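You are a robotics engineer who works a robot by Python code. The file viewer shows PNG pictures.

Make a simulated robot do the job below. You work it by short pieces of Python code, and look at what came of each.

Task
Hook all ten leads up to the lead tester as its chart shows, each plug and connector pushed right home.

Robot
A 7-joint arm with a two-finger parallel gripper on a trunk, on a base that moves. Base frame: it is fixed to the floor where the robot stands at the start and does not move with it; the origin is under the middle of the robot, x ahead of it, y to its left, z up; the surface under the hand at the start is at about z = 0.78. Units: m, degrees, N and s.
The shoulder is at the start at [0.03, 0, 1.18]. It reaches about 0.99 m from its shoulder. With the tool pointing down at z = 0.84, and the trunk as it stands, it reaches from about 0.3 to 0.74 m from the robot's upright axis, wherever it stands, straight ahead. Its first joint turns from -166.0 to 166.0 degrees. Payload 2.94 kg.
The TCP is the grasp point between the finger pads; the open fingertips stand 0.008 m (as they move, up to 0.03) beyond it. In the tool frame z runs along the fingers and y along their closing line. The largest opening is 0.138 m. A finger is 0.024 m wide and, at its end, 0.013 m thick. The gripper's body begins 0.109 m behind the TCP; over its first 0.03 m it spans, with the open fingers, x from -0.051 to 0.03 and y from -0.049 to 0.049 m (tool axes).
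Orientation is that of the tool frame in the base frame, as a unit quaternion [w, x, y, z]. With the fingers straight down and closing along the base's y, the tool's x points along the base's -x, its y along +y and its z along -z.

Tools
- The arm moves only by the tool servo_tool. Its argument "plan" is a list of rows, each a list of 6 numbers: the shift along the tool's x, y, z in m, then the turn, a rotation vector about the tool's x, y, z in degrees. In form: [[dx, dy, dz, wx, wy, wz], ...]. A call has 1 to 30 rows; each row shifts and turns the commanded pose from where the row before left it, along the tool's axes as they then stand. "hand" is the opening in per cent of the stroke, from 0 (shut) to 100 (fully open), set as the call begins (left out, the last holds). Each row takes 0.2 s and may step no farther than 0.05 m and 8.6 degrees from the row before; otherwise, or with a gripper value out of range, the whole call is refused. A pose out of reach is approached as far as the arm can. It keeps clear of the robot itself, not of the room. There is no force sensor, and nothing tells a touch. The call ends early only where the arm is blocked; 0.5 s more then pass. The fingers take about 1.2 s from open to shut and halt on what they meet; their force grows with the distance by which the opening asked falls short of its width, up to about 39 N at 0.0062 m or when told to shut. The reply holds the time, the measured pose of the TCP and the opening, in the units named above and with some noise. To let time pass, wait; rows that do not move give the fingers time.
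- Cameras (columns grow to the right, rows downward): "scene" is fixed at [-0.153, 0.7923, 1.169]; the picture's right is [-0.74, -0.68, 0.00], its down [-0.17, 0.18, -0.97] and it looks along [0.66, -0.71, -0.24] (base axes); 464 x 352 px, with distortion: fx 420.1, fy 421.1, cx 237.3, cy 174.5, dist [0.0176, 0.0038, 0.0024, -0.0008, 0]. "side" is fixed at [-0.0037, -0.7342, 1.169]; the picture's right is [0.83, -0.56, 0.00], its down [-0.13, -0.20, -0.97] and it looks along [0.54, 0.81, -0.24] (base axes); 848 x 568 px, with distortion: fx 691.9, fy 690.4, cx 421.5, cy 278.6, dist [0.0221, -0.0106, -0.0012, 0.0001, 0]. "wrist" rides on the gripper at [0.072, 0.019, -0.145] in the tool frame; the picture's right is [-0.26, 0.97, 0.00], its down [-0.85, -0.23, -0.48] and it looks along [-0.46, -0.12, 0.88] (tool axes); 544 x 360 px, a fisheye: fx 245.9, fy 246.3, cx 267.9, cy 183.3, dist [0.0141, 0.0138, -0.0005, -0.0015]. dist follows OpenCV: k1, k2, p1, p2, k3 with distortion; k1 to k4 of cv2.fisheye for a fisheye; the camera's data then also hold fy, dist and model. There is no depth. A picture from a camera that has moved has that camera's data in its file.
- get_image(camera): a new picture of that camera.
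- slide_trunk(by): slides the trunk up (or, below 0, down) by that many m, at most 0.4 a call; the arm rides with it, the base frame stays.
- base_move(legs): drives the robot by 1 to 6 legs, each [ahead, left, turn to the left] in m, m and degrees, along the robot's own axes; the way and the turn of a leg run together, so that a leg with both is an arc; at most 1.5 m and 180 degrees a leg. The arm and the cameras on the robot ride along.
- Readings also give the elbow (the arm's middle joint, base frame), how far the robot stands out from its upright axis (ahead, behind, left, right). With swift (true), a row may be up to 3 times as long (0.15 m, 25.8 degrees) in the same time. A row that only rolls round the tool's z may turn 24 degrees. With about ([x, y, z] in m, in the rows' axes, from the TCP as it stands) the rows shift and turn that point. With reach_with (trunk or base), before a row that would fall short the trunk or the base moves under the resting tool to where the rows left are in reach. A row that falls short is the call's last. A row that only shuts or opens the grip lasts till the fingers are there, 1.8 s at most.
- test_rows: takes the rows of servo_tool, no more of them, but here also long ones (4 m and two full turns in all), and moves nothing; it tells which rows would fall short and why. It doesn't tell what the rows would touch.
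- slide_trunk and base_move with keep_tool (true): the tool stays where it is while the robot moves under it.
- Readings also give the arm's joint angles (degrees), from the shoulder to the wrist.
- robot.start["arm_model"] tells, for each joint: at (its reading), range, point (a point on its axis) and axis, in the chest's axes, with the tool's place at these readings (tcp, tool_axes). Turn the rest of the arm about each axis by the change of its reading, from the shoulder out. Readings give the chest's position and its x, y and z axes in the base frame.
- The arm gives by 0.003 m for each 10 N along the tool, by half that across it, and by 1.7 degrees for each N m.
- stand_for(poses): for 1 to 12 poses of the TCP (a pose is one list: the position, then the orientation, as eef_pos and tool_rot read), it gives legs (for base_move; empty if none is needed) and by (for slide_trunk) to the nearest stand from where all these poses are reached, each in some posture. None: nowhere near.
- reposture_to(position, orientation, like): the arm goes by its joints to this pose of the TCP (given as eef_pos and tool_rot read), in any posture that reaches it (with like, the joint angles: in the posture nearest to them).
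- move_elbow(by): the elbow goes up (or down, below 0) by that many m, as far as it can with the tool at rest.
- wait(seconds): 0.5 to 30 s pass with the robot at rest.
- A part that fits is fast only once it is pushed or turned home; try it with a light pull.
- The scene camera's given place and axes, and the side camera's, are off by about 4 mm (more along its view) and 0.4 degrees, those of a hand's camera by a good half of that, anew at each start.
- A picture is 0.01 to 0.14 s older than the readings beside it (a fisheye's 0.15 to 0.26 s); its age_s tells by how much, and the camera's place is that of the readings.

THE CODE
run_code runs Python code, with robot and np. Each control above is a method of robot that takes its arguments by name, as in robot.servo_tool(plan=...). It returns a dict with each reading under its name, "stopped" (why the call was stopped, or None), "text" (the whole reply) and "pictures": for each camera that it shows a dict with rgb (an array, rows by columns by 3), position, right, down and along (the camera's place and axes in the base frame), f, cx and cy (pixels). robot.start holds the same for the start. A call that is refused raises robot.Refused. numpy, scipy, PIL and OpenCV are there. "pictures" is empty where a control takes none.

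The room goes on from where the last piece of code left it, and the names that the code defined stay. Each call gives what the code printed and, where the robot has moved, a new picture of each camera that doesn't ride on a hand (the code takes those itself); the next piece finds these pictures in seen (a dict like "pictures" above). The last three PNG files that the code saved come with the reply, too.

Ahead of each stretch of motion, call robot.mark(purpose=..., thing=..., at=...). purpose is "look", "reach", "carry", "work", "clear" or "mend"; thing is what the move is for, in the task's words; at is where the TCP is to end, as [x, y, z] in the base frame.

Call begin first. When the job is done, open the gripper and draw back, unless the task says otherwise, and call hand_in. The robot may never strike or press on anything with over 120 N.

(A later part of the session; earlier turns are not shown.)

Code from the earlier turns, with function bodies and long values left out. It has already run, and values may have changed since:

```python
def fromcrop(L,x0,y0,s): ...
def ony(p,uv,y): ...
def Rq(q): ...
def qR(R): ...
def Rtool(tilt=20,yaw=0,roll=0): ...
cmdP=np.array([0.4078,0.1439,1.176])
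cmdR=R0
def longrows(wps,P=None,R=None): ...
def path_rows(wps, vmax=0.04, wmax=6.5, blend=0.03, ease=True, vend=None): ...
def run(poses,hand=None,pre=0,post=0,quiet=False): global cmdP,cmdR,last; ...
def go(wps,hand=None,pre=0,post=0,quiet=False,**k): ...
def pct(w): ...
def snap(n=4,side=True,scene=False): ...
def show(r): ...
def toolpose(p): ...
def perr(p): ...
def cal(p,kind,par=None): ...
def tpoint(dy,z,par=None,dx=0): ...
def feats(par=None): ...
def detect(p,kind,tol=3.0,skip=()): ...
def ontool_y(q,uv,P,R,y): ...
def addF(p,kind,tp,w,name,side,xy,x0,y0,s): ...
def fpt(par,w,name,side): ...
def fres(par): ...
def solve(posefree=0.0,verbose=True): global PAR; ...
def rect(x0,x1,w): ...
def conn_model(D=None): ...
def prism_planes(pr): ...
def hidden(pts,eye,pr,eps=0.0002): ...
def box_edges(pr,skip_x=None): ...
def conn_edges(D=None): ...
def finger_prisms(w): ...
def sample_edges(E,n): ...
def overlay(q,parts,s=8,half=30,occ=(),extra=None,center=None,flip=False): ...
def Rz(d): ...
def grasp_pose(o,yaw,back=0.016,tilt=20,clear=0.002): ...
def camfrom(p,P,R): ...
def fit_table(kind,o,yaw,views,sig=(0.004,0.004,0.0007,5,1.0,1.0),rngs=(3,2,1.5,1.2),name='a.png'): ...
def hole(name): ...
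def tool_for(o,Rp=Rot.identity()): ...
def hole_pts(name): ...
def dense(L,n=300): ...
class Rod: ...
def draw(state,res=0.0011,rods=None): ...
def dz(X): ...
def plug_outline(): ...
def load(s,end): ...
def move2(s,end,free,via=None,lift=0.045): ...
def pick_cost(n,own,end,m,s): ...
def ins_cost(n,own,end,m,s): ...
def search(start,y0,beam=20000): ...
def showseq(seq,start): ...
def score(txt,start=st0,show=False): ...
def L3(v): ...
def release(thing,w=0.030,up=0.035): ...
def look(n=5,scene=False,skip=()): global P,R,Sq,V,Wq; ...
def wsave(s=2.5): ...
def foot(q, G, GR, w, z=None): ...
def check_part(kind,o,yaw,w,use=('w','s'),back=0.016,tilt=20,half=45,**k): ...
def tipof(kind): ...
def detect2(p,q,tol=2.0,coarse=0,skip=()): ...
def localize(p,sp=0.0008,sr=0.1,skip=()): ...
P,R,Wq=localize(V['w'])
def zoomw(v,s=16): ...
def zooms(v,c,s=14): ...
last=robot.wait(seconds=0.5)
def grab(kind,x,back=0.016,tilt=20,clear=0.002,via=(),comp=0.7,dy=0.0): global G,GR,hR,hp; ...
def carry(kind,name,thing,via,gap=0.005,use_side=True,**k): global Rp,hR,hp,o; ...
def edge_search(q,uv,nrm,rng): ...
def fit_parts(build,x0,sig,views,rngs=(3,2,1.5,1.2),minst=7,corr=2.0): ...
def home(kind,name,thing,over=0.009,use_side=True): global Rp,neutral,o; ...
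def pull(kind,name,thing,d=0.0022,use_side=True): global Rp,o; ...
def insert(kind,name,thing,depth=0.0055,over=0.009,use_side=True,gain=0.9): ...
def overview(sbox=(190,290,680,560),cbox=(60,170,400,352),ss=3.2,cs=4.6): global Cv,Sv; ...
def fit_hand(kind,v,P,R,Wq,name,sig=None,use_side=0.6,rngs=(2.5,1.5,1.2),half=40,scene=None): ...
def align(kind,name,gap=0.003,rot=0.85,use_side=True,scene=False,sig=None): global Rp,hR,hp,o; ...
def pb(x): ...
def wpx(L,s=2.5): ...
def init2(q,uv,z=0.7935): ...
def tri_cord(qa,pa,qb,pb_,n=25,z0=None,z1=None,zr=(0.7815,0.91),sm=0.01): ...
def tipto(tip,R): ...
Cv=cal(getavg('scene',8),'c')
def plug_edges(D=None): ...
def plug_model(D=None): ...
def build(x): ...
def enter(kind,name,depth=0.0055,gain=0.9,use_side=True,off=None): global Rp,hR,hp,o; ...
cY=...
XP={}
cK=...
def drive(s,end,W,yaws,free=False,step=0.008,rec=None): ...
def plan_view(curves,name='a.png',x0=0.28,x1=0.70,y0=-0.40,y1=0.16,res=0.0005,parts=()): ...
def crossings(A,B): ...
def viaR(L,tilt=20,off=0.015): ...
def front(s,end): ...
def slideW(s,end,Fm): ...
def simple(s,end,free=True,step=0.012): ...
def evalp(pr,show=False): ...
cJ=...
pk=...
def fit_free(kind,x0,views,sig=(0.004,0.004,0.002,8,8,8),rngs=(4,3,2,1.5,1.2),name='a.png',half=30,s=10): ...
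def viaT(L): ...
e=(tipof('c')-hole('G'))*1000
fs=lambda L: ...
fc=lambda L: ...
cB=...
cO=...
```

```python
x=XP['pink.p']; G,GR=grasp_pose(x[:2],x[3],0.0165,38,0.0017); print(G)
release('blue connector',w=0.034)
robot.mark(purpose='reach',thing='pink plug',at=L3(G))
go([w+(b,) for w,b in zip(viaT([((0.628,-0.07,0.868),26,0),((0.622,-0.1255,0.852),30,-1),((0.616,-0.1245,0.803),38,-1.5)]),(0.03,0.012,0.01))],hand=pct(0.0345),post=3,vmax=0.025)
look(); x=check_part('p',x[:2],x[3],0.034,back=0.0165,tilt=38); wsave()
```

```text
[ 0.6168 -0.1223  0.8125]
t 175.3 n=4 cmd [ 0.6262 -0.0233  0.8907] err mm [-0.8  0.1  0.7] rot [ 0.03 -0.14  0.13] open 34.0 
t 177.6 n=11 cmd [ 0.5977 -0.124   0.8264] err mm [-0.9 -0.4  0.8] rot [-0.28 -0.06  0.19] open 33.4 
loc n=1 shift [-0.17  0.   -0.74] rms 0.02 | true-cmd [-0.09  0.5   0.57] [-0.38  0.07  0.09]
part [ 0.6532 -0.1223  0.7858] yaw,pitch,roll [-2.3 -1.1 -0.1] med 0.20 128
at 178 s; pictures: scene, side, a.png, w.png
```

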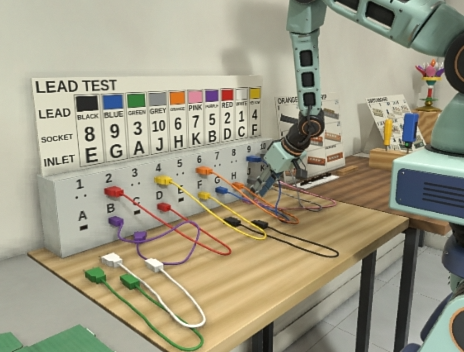

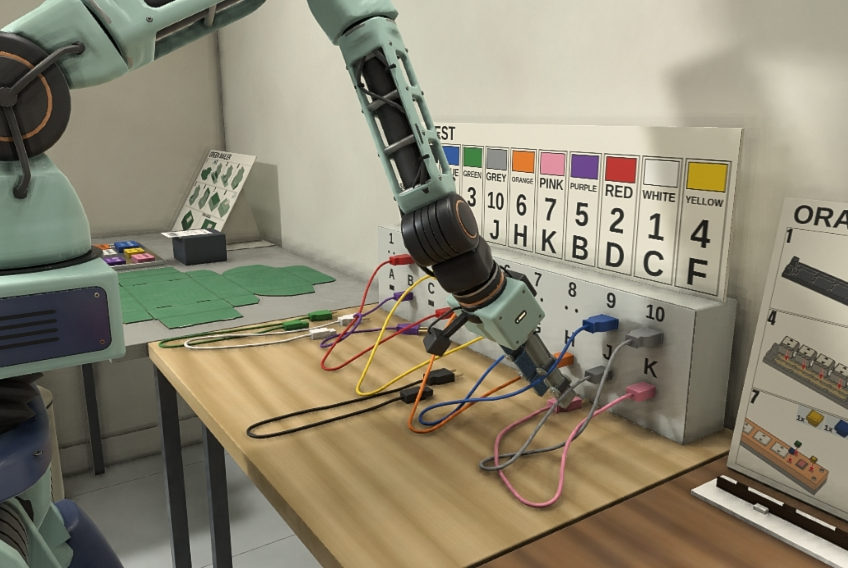

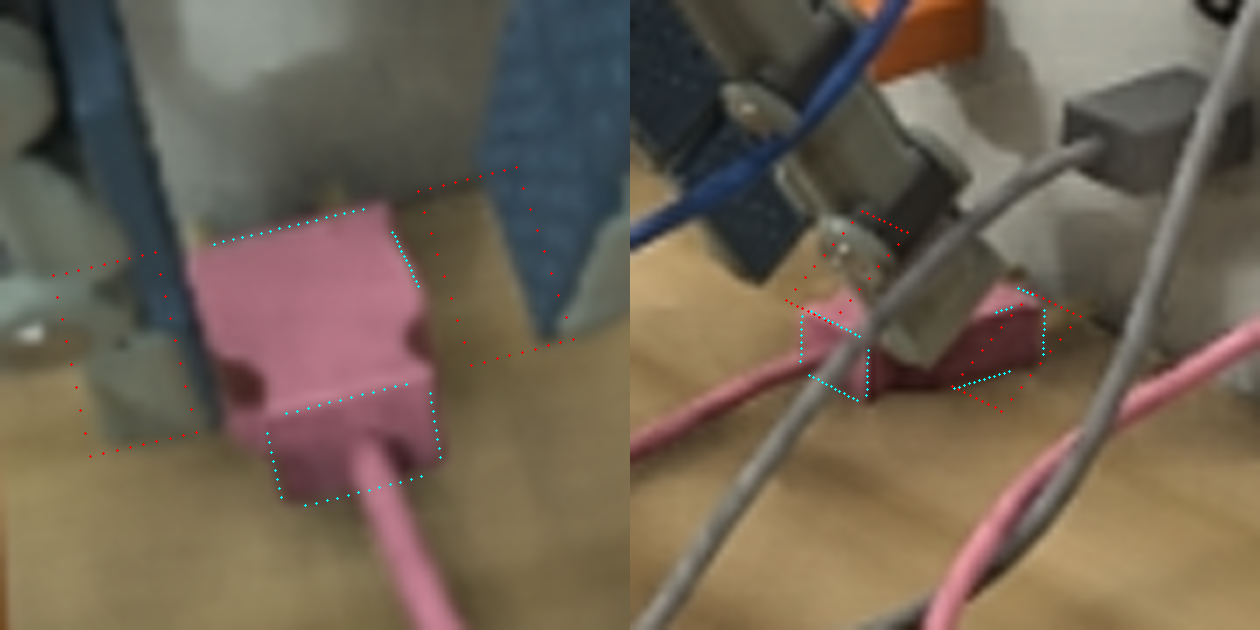

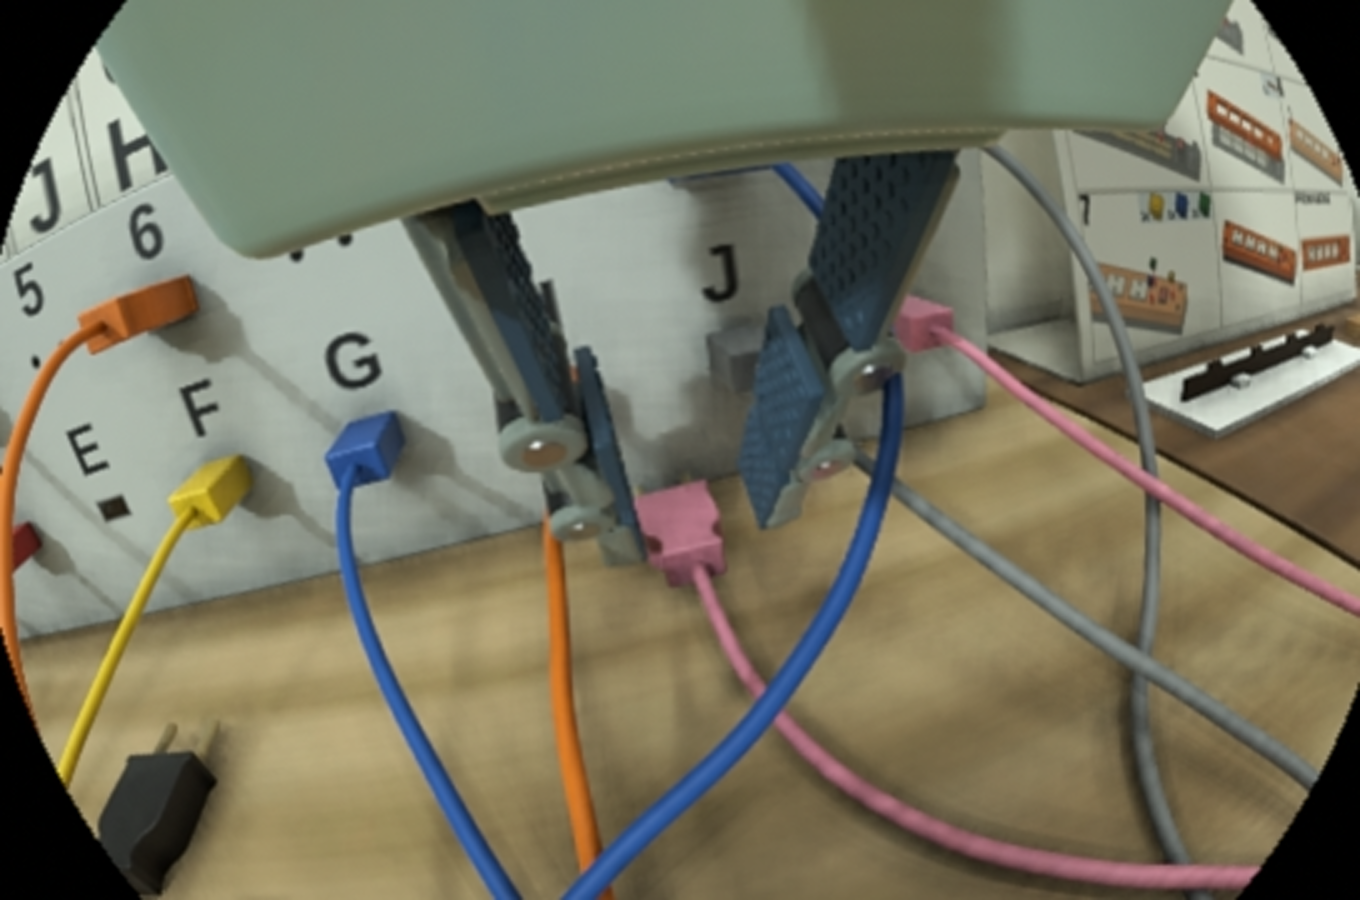

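```python
x=np.array([0.6515,-0.1228,0.7861,-2,0,0]); G,GR=grasp_pose(x[:2],x[3],0.017,38,0.0015)
go([(G+[-0.015,0,0.001],GR),(G,GR)],post=3,vmax=0.012,blend=0.004)
look(); x2=check_part('p',x[:2],x[3],0.034,back=0.017,tilt=38); wsave()
```

```text
t 179.1 n=7 cmd [ 0.6162 -0.1216  0.8123] err mm [-1.7 -0.1  0.9] rot [-0.35 -0.06  0.18] open 33.4 
loc n=1 shift [-0.12  0.09 -0.1 ] rms 0.00 | true-cmd [-1.48 -0.18  0.02] [-0.3   0.09  0.17]
part [ 0.6515 -0.1222  0.7866] yaw,pitch,roll [-0.2 -1.1  0.1] med 0.26 123
at 179 s; pictures: scene, side, a.png, w.png
```

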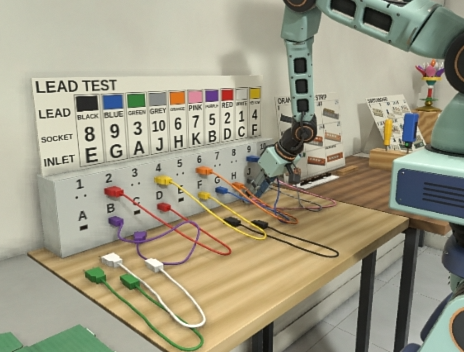

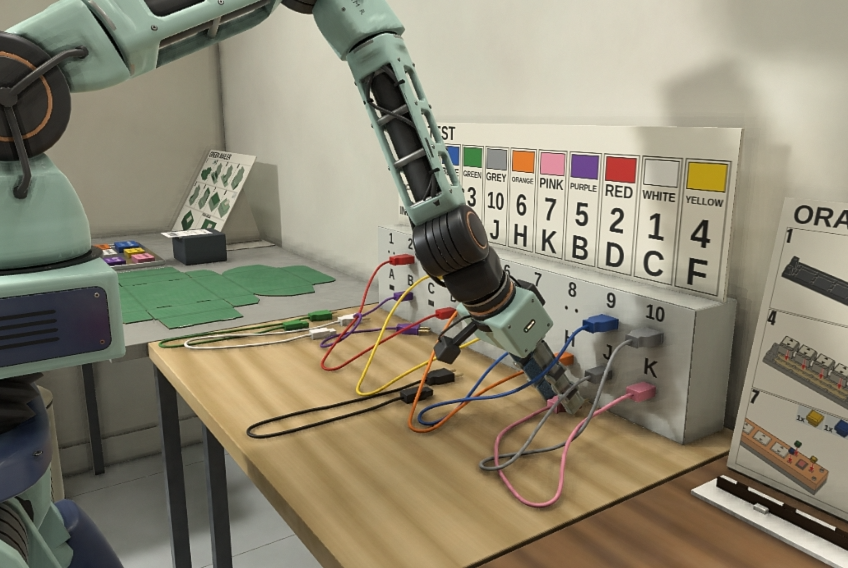

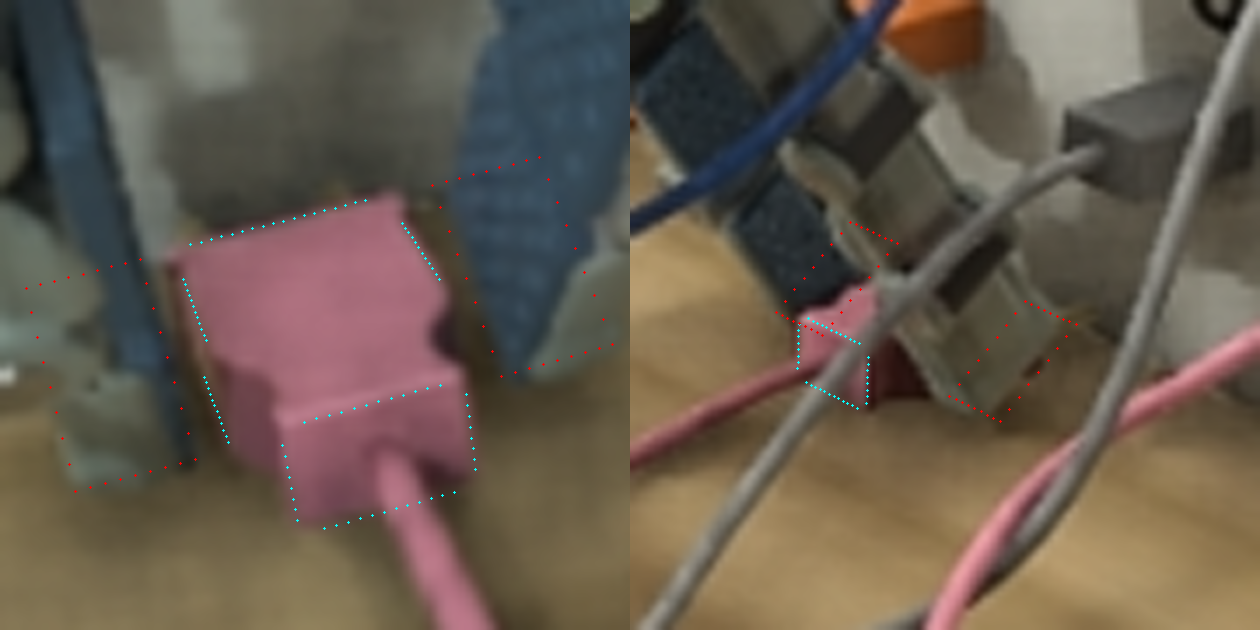

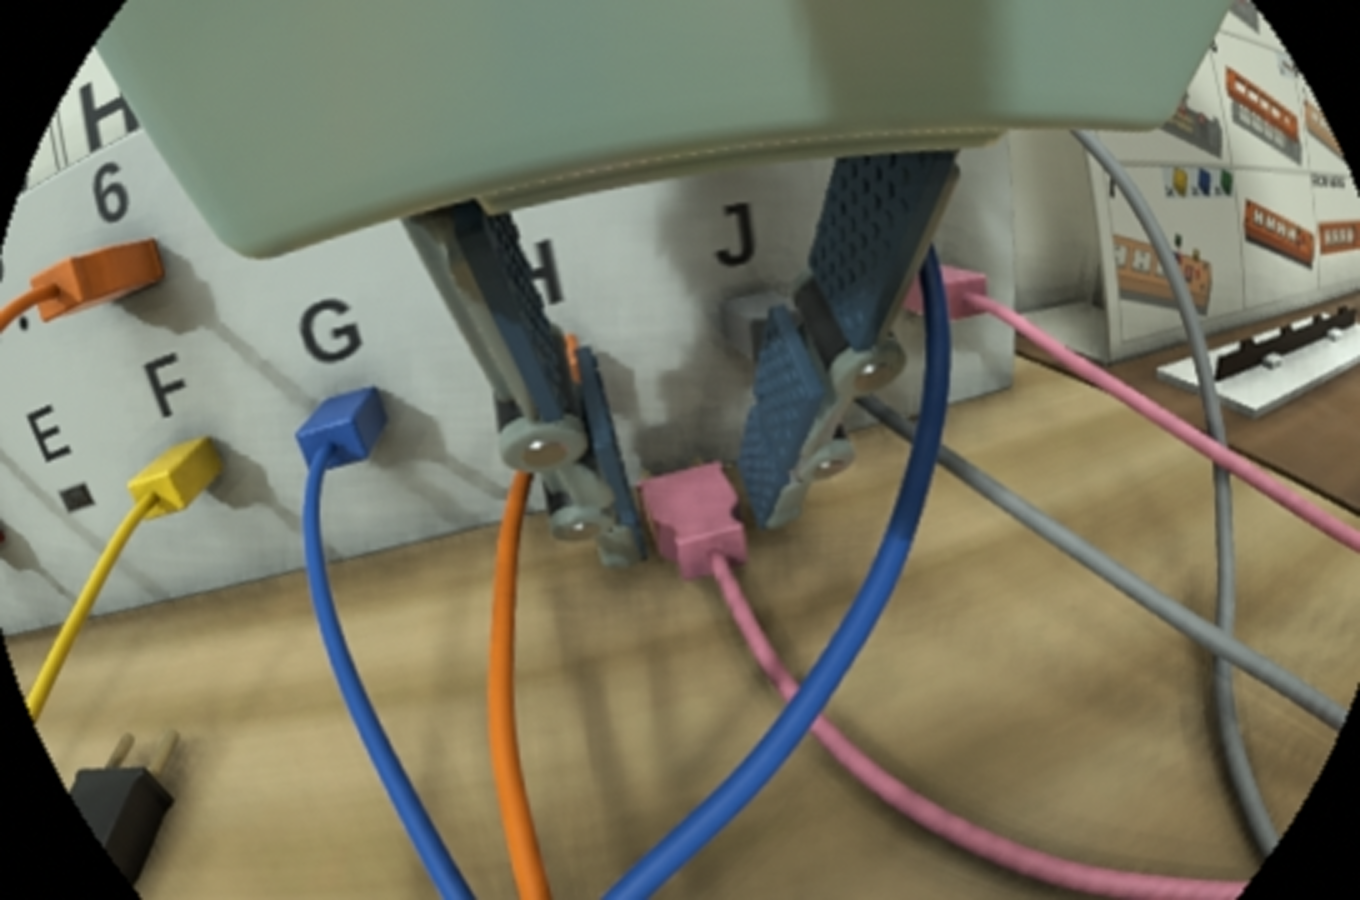

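```python
x=np.array([0.6515,-0.1223,0.7863,-1.2,0,0])
run([(cmdP+[0.0015,0,0],cmdR)]); run([],hand=0,pre=1); look(4)
hp=R.inv().apply(x[:3]-P); hp[1]=0; hR=Rtool(38).inv(); print(hp,last['opening'])
if 0.0262<last['opening']<0.029:
    carry('p',7,'pink plug',via=lambda Tp,TR:[w+(b,) for w,b in zip(viaT([((0.618,-0.124,0.797),38,-1),((0.600,-0.122,0.852),38,0),((0.592,-0.05,0.895),38,0)]),(0.01,0.02,0.03))]+[(Tp-[0.035,0,0],TR)],vmax=0.028)
```

```text
t 179.5 n=1 cmd [ 0.6177 -0.1216  0.8123] err mm [-1.8 -1.4  0.2] rot [-0.35 -0.06  0.18] open 33.4 
t 180.3 n=1 cmd [ 0.6177 -0.1216  0.8123] err mm [-1.9 -1.4  0.2] rot [-0.35 -0.06  0.18] open 27.3 
loc n=1 shift [ 0.09 -0.12 -0.14] rms 0.01 | true-cmd [-1.32  0.34 -0.03] [-0.32 -0.02  0.17]
[-0.0117  0.      0.0421] 0.0273
t 183.2 n=14 cmd [ 0.6114 -0.0232  0.9302] err mm [-0.7 -2.  -0.1] rot [ 0.03 -0.07  0.25] open 27.3 
loc n=8 shift [-0.65 -0.42 -0.07] rms 0.04 | true-cmd [-1.66 -1.39 -1.12] [-0.12  0.01  0.22]
  inhand change [ 0.72 -0.02  0.01] [0.09 0.71 0.03] med 0.27 95 | tip-hole [-5.95 -1.22 -1.45] ypr [ 0.31  0.72 -0.09] | rigid [-6.67 -1.24 -1.14]
at 183 s; pictures: scene, side, a.png, w.png
```

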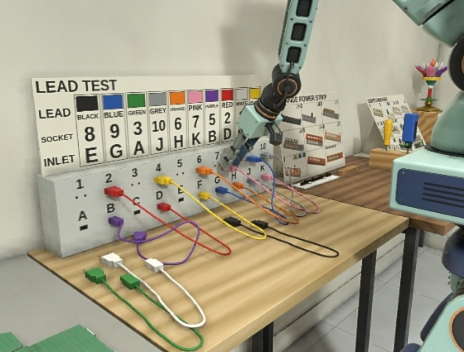

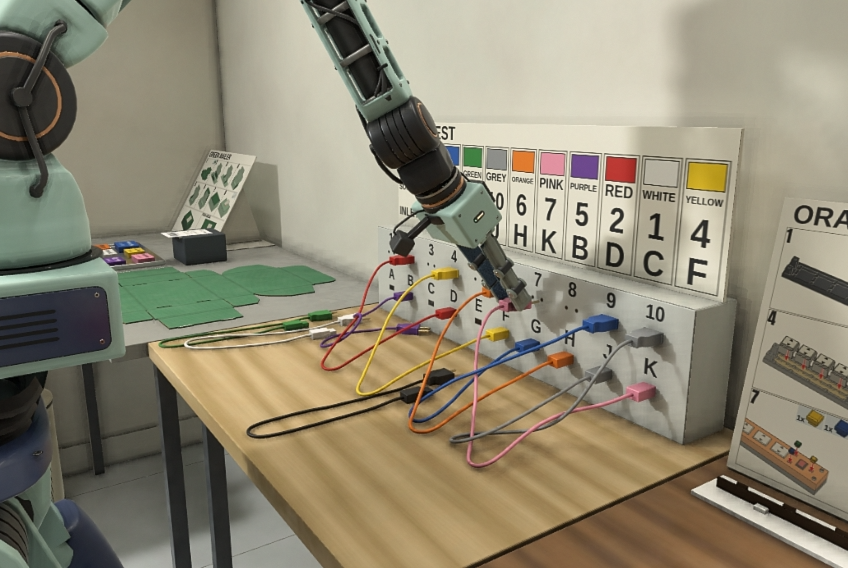

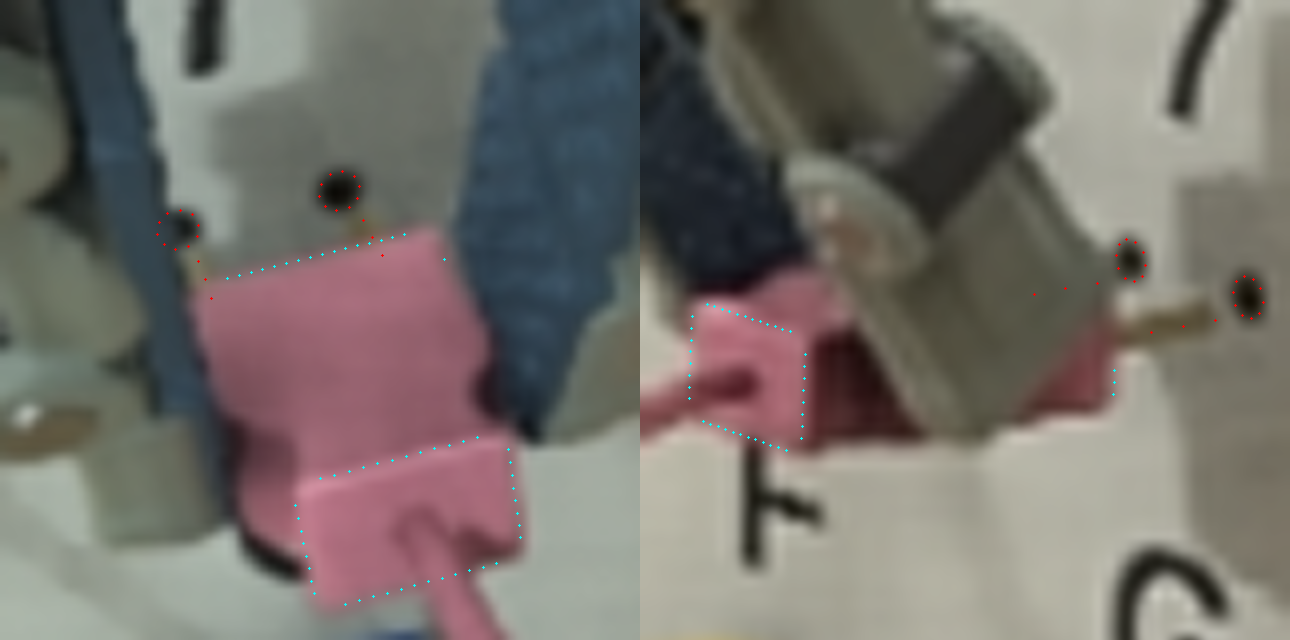

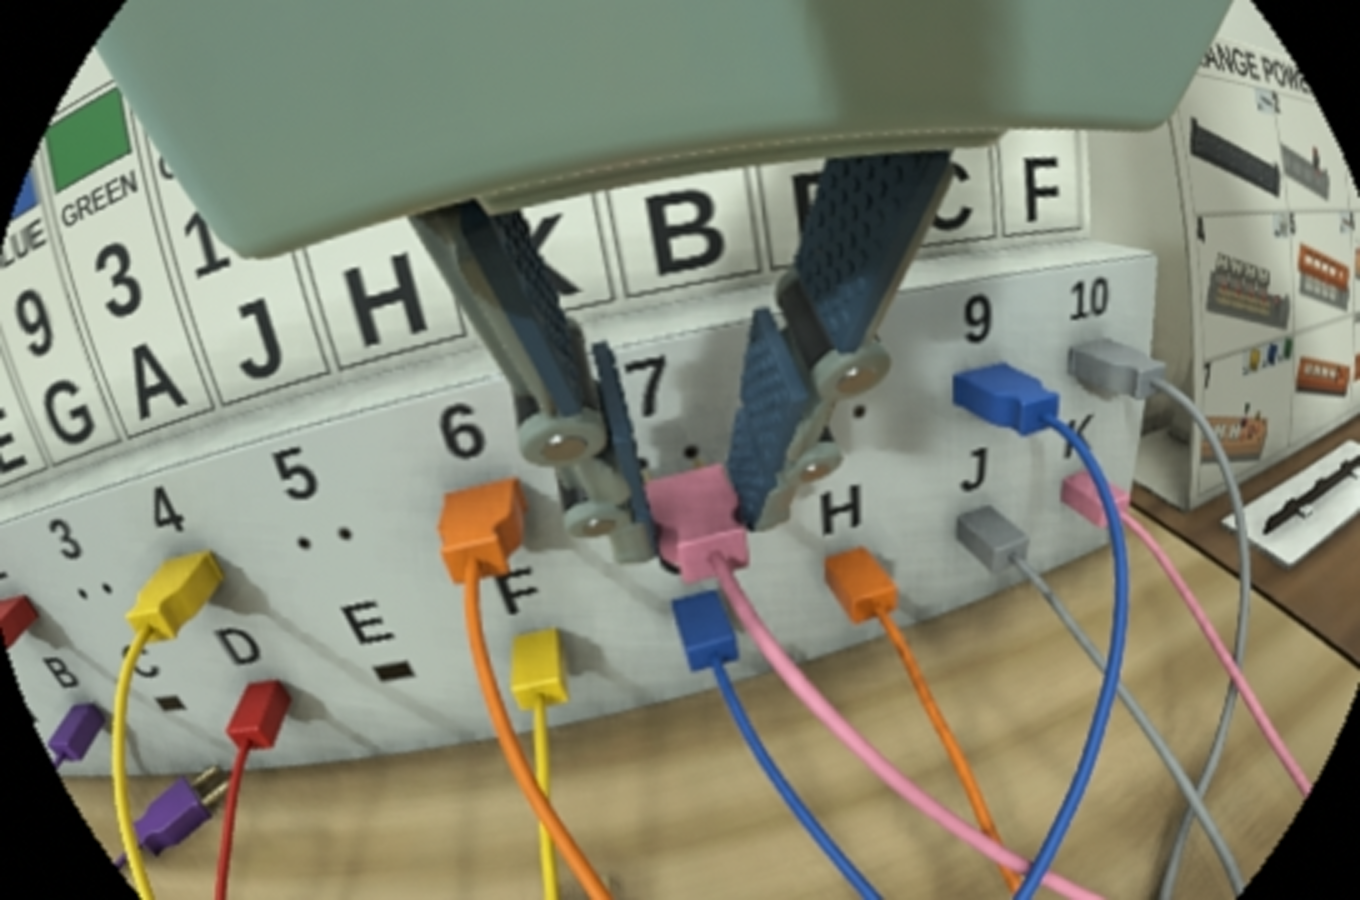

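```python
ok=insert('p',7,'pink plug',depth=0.005,over=0.0095,gain=0.7); print(ok)
```

```text
t 184.9 n=8 cmd [ 0.6223 -0.0223  0.9312] err mm [-0.2 -1.4 -0.5] rot [-0.22  0.19 -0.07] open 27.3 
loc n=8 shift [-0.05  1.13 -0.96] rms 0.24 | true-cmd [-1.22 -1.36 -0.76] [-0.23  0.18  0.01]
  inhand change [-0.02 -0.07 -0.  ] [ 0.16  0.05 -0.01] med 0.26 96 | tip-hole [ 5.34 -0.51 -0.26] ypr [ 0.26  0.94 -0.21] | rigid [ 5.37 -0.51 -0.23]
t 186.6 n=8 cmd [ 0.6441 -0.0223  0.9312] err mm [-8.9 -1.6  0.3] rot [-0.25  0.91  0.03] open 27.3 
loc n=7 shift [ 0.16 -0.34 -0.25] rms 0.03 | true-cmd [-9.28 -1.23 -0.4 ] [-0.35  0.71 -0.03]
  inhand change [-0.13 -0.02 -0.01] [ 0.03  0.08 -0.  ] med 0.31 77 | tip-hole [18.76 -0.48 -0.43] ypr [ 0.09  1.5  -0.32] | rigid [18.89 -0.48 -0.38]
pressed: gap 0.24
t 187.9 n=6 cmd [ 0.6327 -0.0223  0.9312] err mm [ 2.3 -1.  -0.2] rot [-0.25 -0.07  0.03] open 27.3 
loc n=8 shift [-0.97 -1.45 -0.28] rms 0.08 | true-cmd [ 1.84 -1.22 -1.13] [-0.27 -0.11 -0.04]
  inhand change [-0.13 -0.04 -0.01] [0.09 0.11 0.  ] med 0.29 79 | tip-hole [18.79 -0.44 -0.39] ypr [ 0.14  0.72 -0.24] | rigid [18.92 -0.44 -0.33]
pulled: gap 0.21 moved back 0.36
True
at 188 s; pictures: scene, side, a.png, w.png
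```

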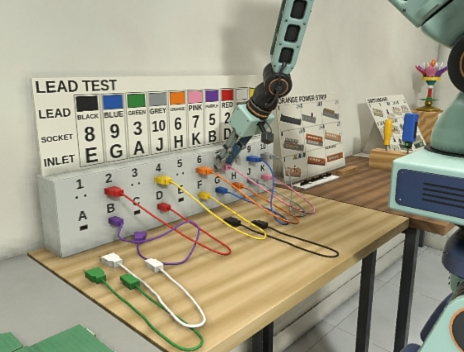

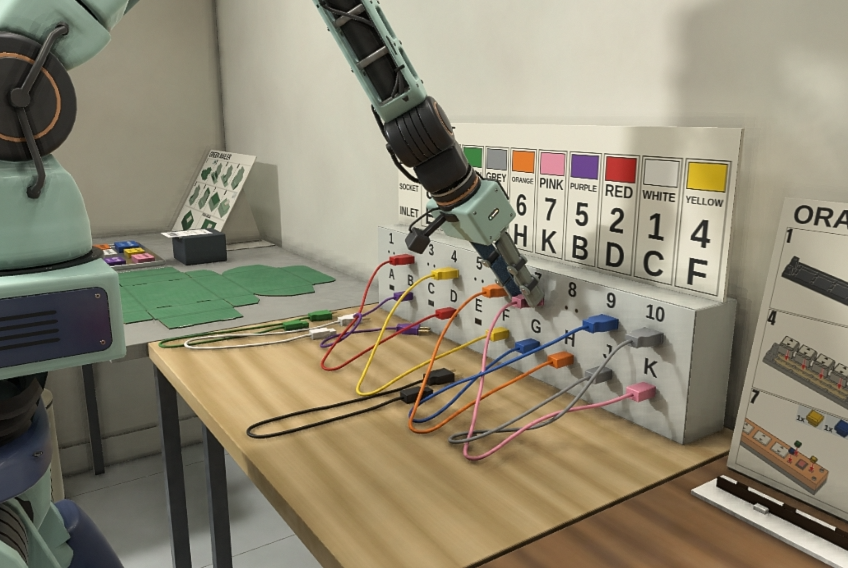

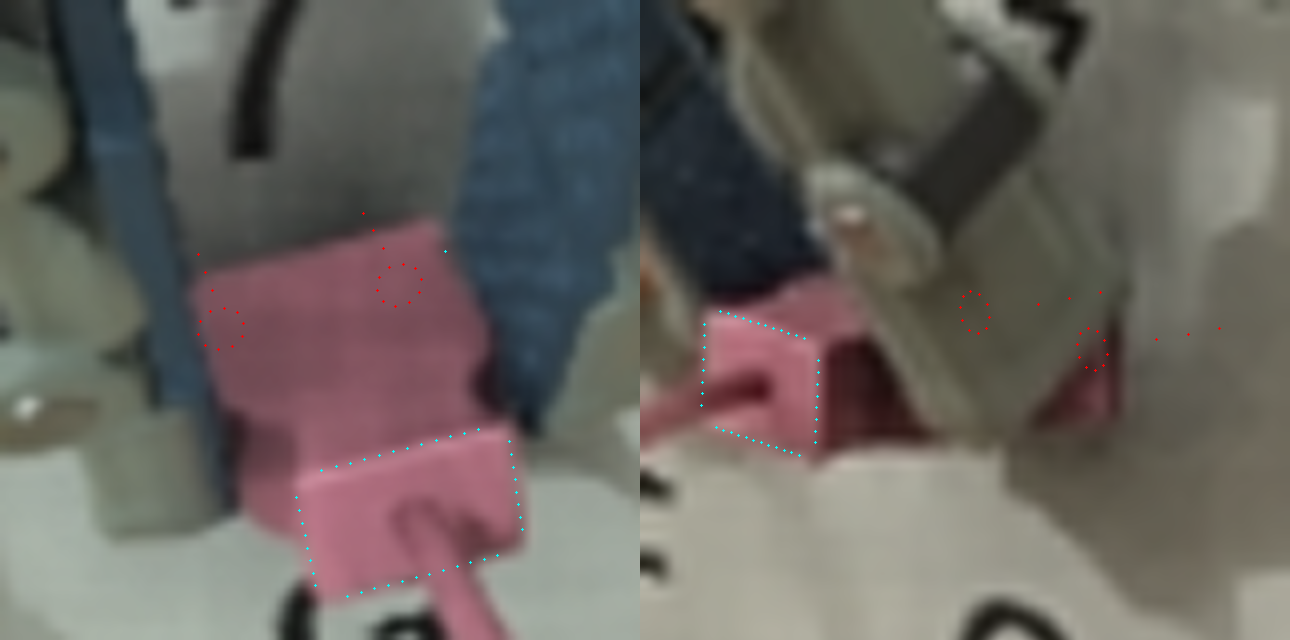

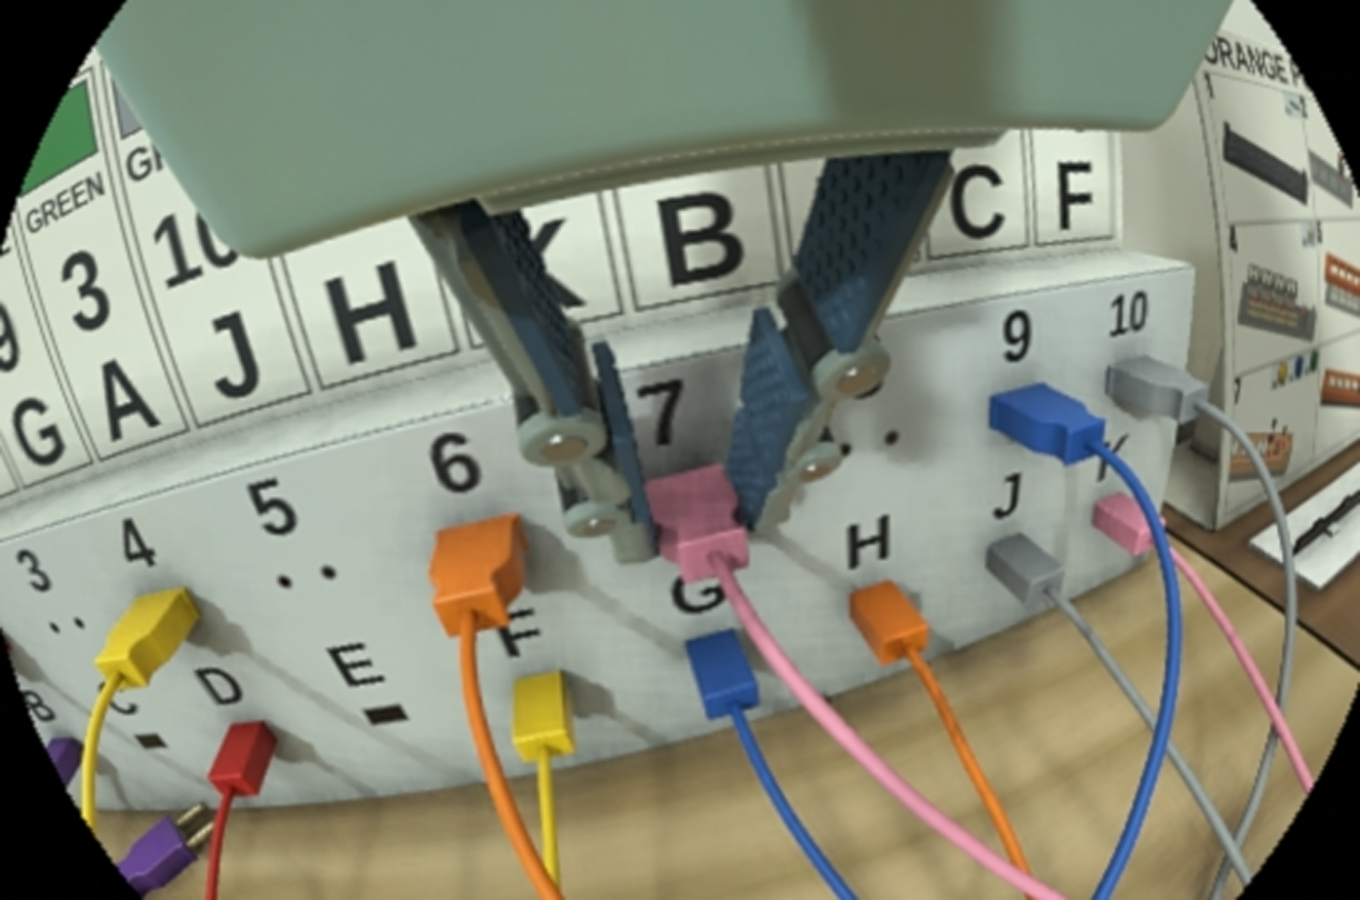

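```python
look(scene=True)
overview(sbox=(230,260,680,480),cbox=(150,140,360,270),ss=3.4,cs=7)
for nm,k in [('black.p','p'),('black.c','c')]:
    XP[nm]=fit_table(k,XP[nm][:2],XP[nm][3],[(Sv,[],1),(Cv,[],0.7)],name=None)
```

```text
loc n=8 shift [-0.97 -1.45 -0.28] rms 0.08 | true-cmd [ 1.84 -1.23 -1.12] [-0.27 -0.1  -0.04]
part [0.5651 0.0472 0.7862] yaw,pitch,roll [-1.6  0.2 -0.2] med 0.16 203
part [0.4944 0.0132 0.7861] yaw,pitch,roll [-1.   0.2  0. ] med 0.24 304
at 188 s; pictures: b.png, c.png
```

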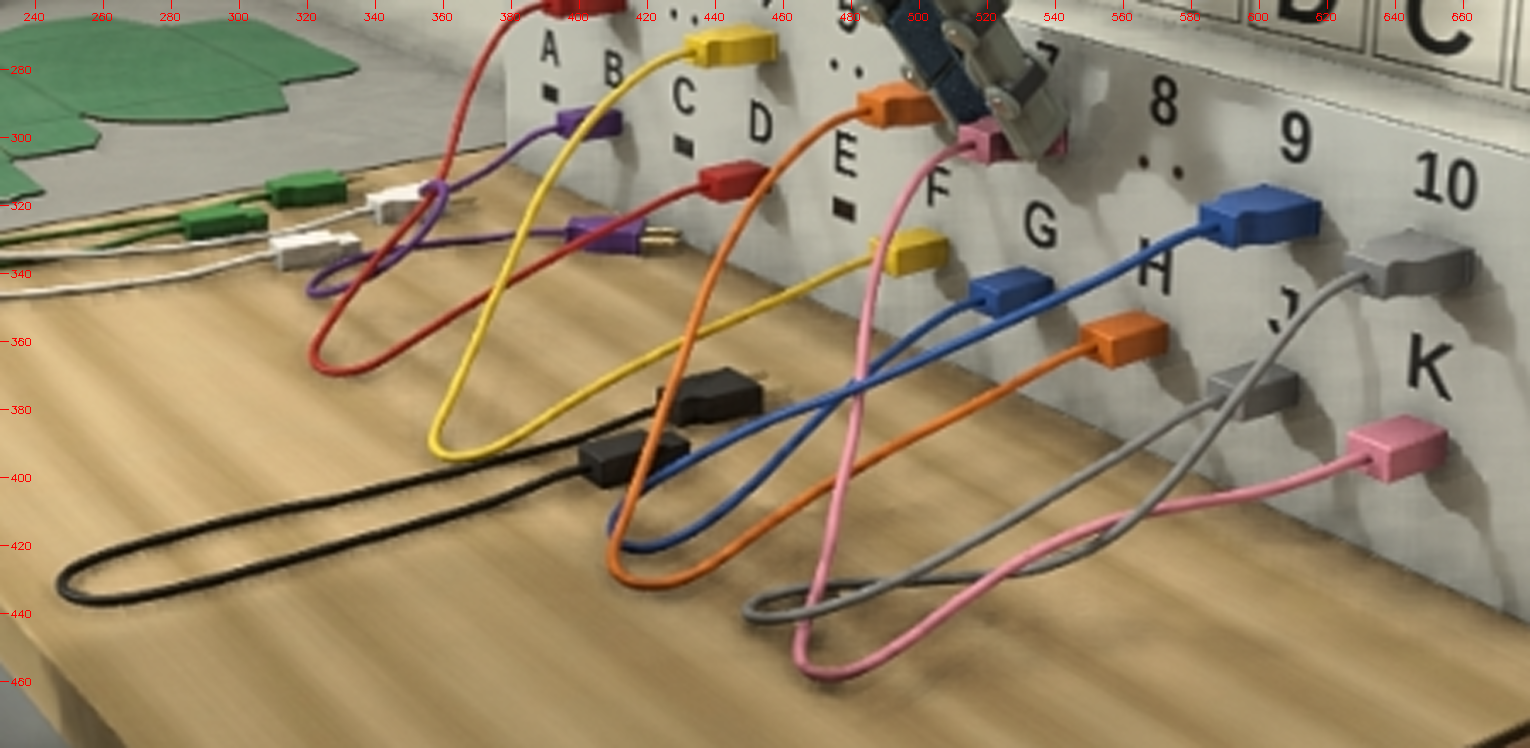

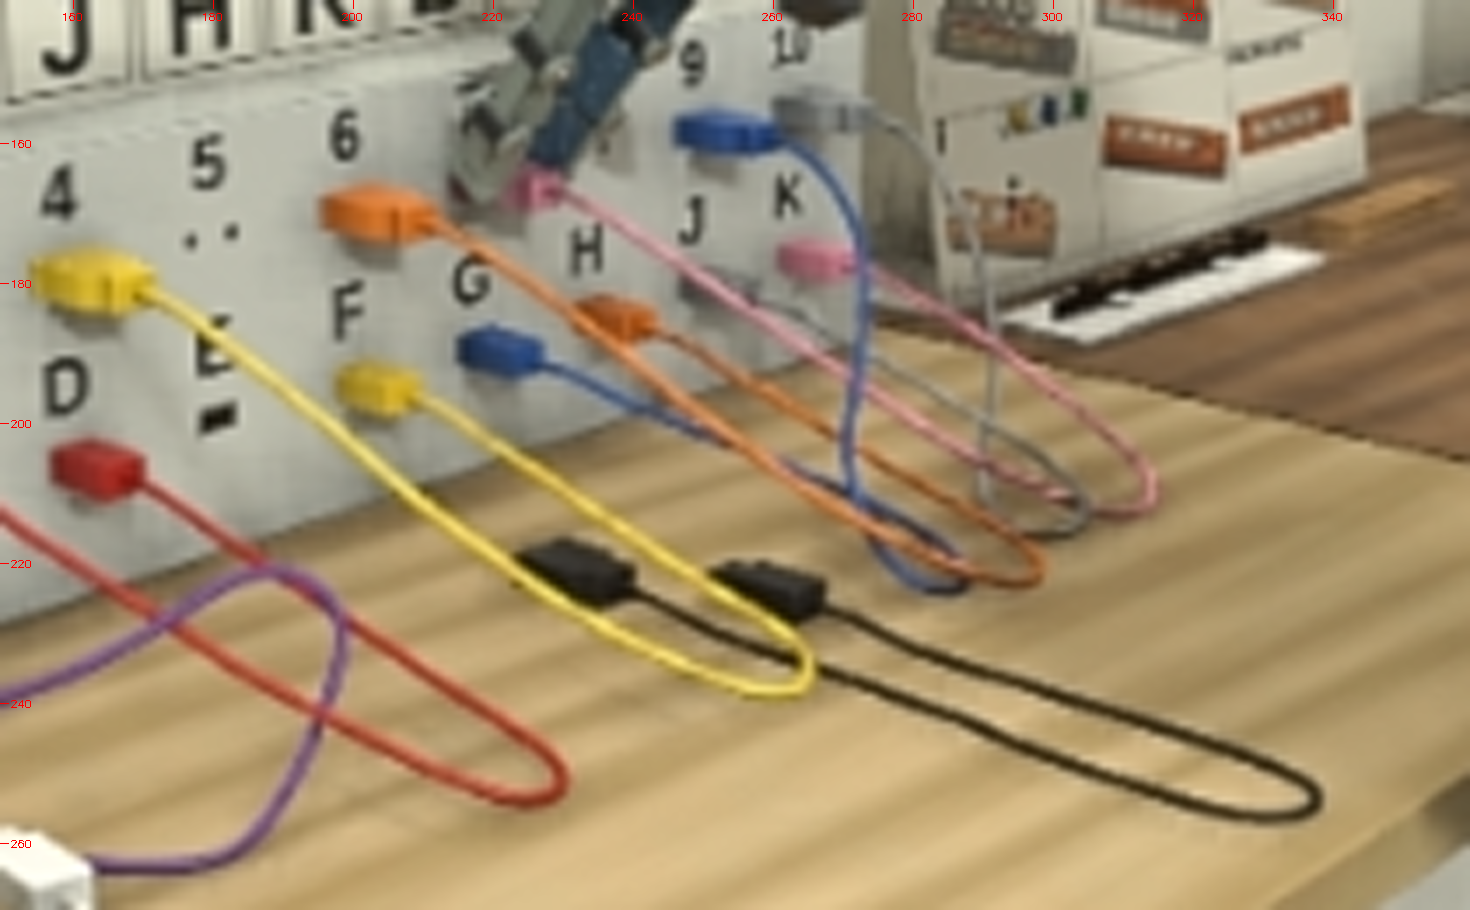

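```python
x=XP['black.p'].copy(); x[3]=-2.5; G,GR=grasp_pose(x[:2],x[3],0.0165,20,0.0017)
release('pink plug',w=0.036)
robot.mark(purpose='reach',thing='black plug',at=L3(G))
go([w+(b,) for w,b in zip(viaT([((0.56,0.075,0.932),24,0),((0.551,0.068,0.845),20,-1),((0.549,0.008,0.834),20,-2),((0.549,0.009,0.8005),20,-2.5)]),(0.03,0.018,0.012,0.008))]+[(G+[0,0.001,0.0145],GR)],hand=pct(0.0365),post=3,vmax=0.028)
look(); x=check_part('p',x[:2],x[3],0.036,back=0.0165); wsave()
```

```text
t 189.3 n=4 cmd [ 0.6111 -0.0223  0.9587] err mm [-1.5 -0.7  0.1] rot [-0.25 -0.07  0.03] open 36.5 
t 192.6 n=16 cmd [0.5385 0.0493 0.8282] err mm [-1.3 -1.5 -0.2] rot [ 0.1  -0.06 -0.04] open 36.5 
loc n=2 shift [-0.06  0.01 -0.21] rms 0.01 | true-cmd [-0.4  -0.58 -1.26] [ 0.03 -0.12  0.03]
part [0.5657 0.0482 0.7862] yaw,pitch,roll [-0.9  0.1  0.8] med 0.20 162
at 193 s; pictures: scene, side, a.png, w.png
```

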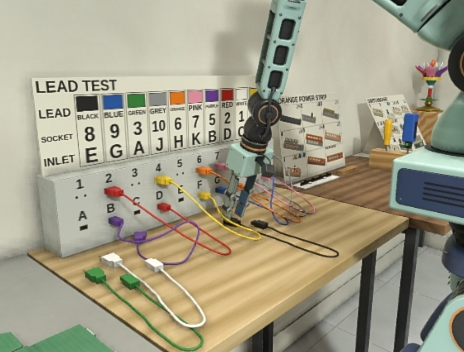

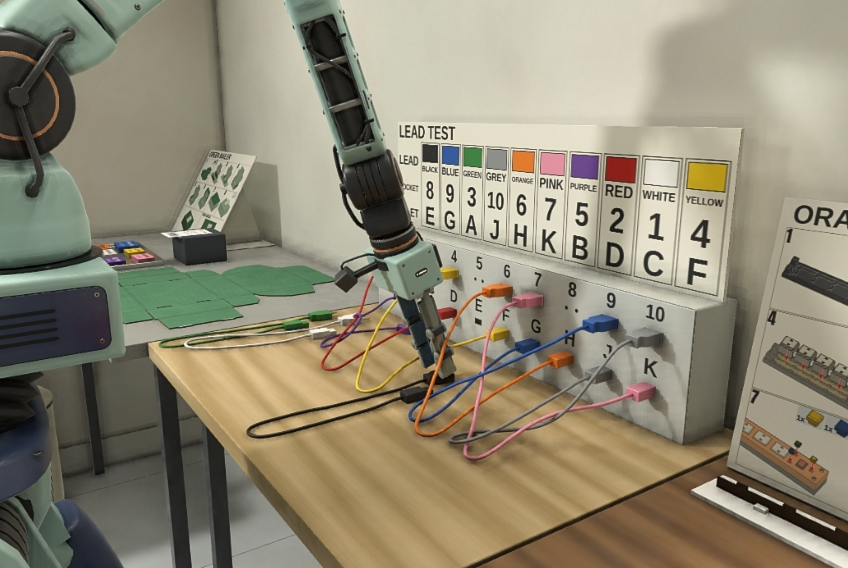

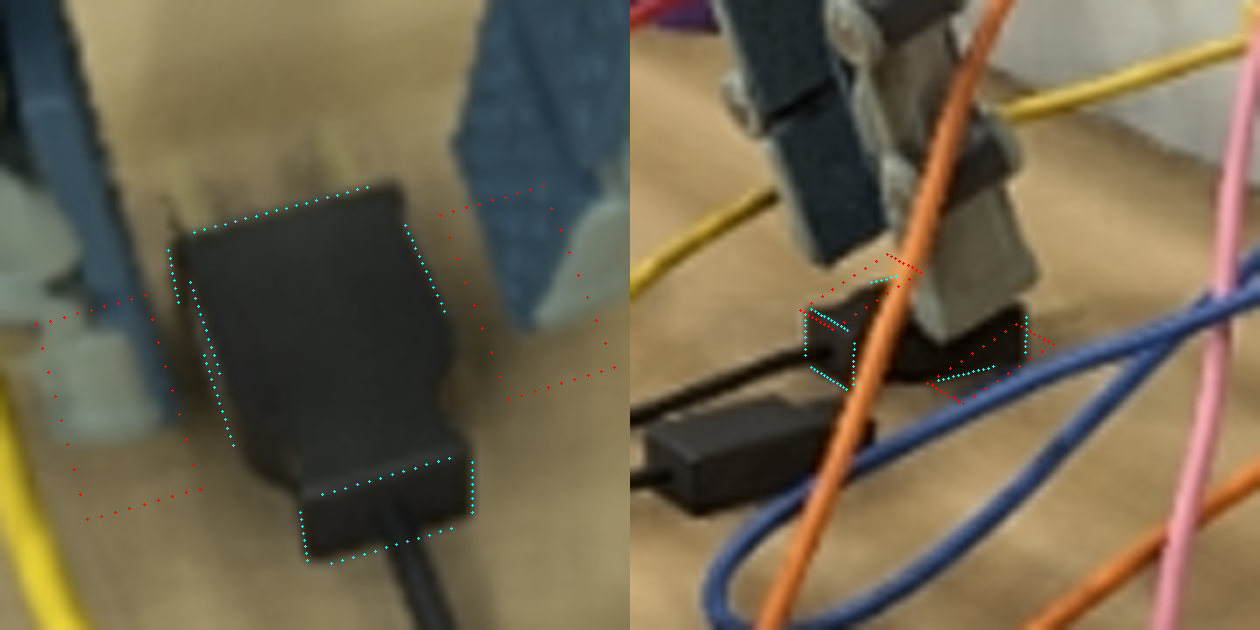

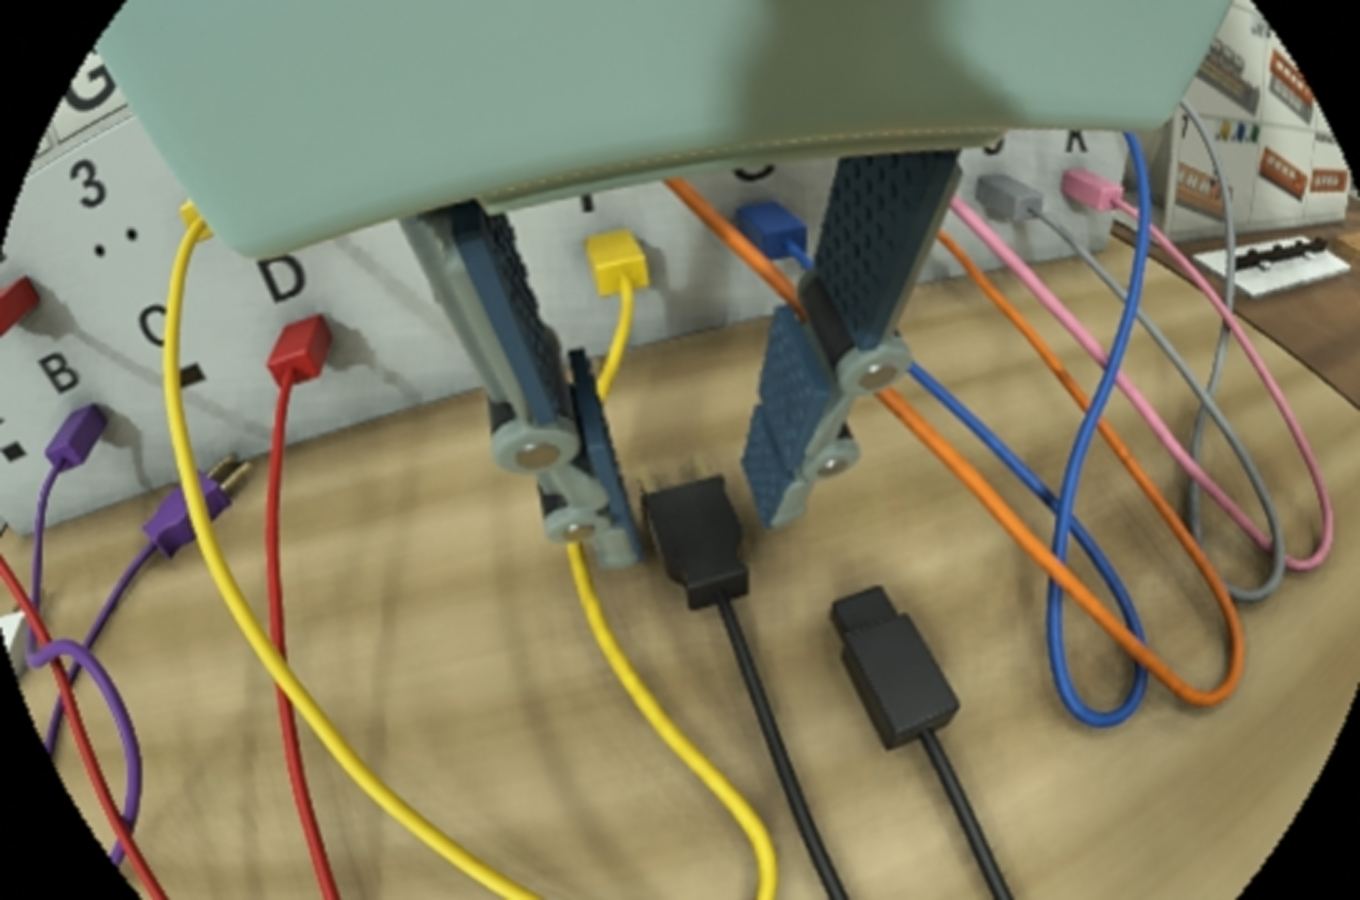

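```python
x[3]=-1.6
grab('p',x,back=0.0165,clear=0.0017)
print('opening',last['opening'])
if 0.0265<last['opening']<0.029:
    carry('p',8,'black plug',via=lambda Tp,TR:viaT([((0.543,0.047,0.822),20,-1),((0.52,0.058,0.865),20,0),((0.518,0.052,0.915),20,0),((0.545,-0.088,0.914),20,0)])+[(Tp-[0.045,0,0],TR)],vmax=0.033)
```

```text
t 193.4 n=2 cmd [0.5393 0.0493 0.8146] err mm [-1.  -0.  -0.7] rot [ 0.17 -0.04  0.  ] open 36.5 
t 194.2 n=1 cmd [0.5393 0.0493 0.8146] err mm [-0.7 -0.3 -0.4] rot [ 0.17 -0.04  0.  ] open 27.7 
loc n=2 shift [ 0.47 -0.88  0.21] rms 0.02 | true-cmd [-0.26 -0.32 -0.92] [ 0.04 -0.07 -0.09]
hp [-0.0156  0.      0.035 ]
opening 0.0277
t 197.7 n=17 cmd [ 0.6199 -0.0912  0.9317] err mm [ 0.   0.2 -0.7] rot [-0.11 -0.28 -0.02] open 27.7 
loc n=4 shift [-0.29 -0.98 -0.93] rms 0.06 | true-cmd [-0.72 -0.21  0.15] [-0.2  -0.24  0.03]
  inhand change [-0.57 -0.02 -0.08] [0.   0.15 0.01] med 0.27 102 | tip-hole [-6.17 -0.3   0.19] ypr [ 0.04 -0.09 -0.19] | rigid [-5.6  -0.28  0.34]
at 198 s; pictures: scene, side, a.png, w.png
```

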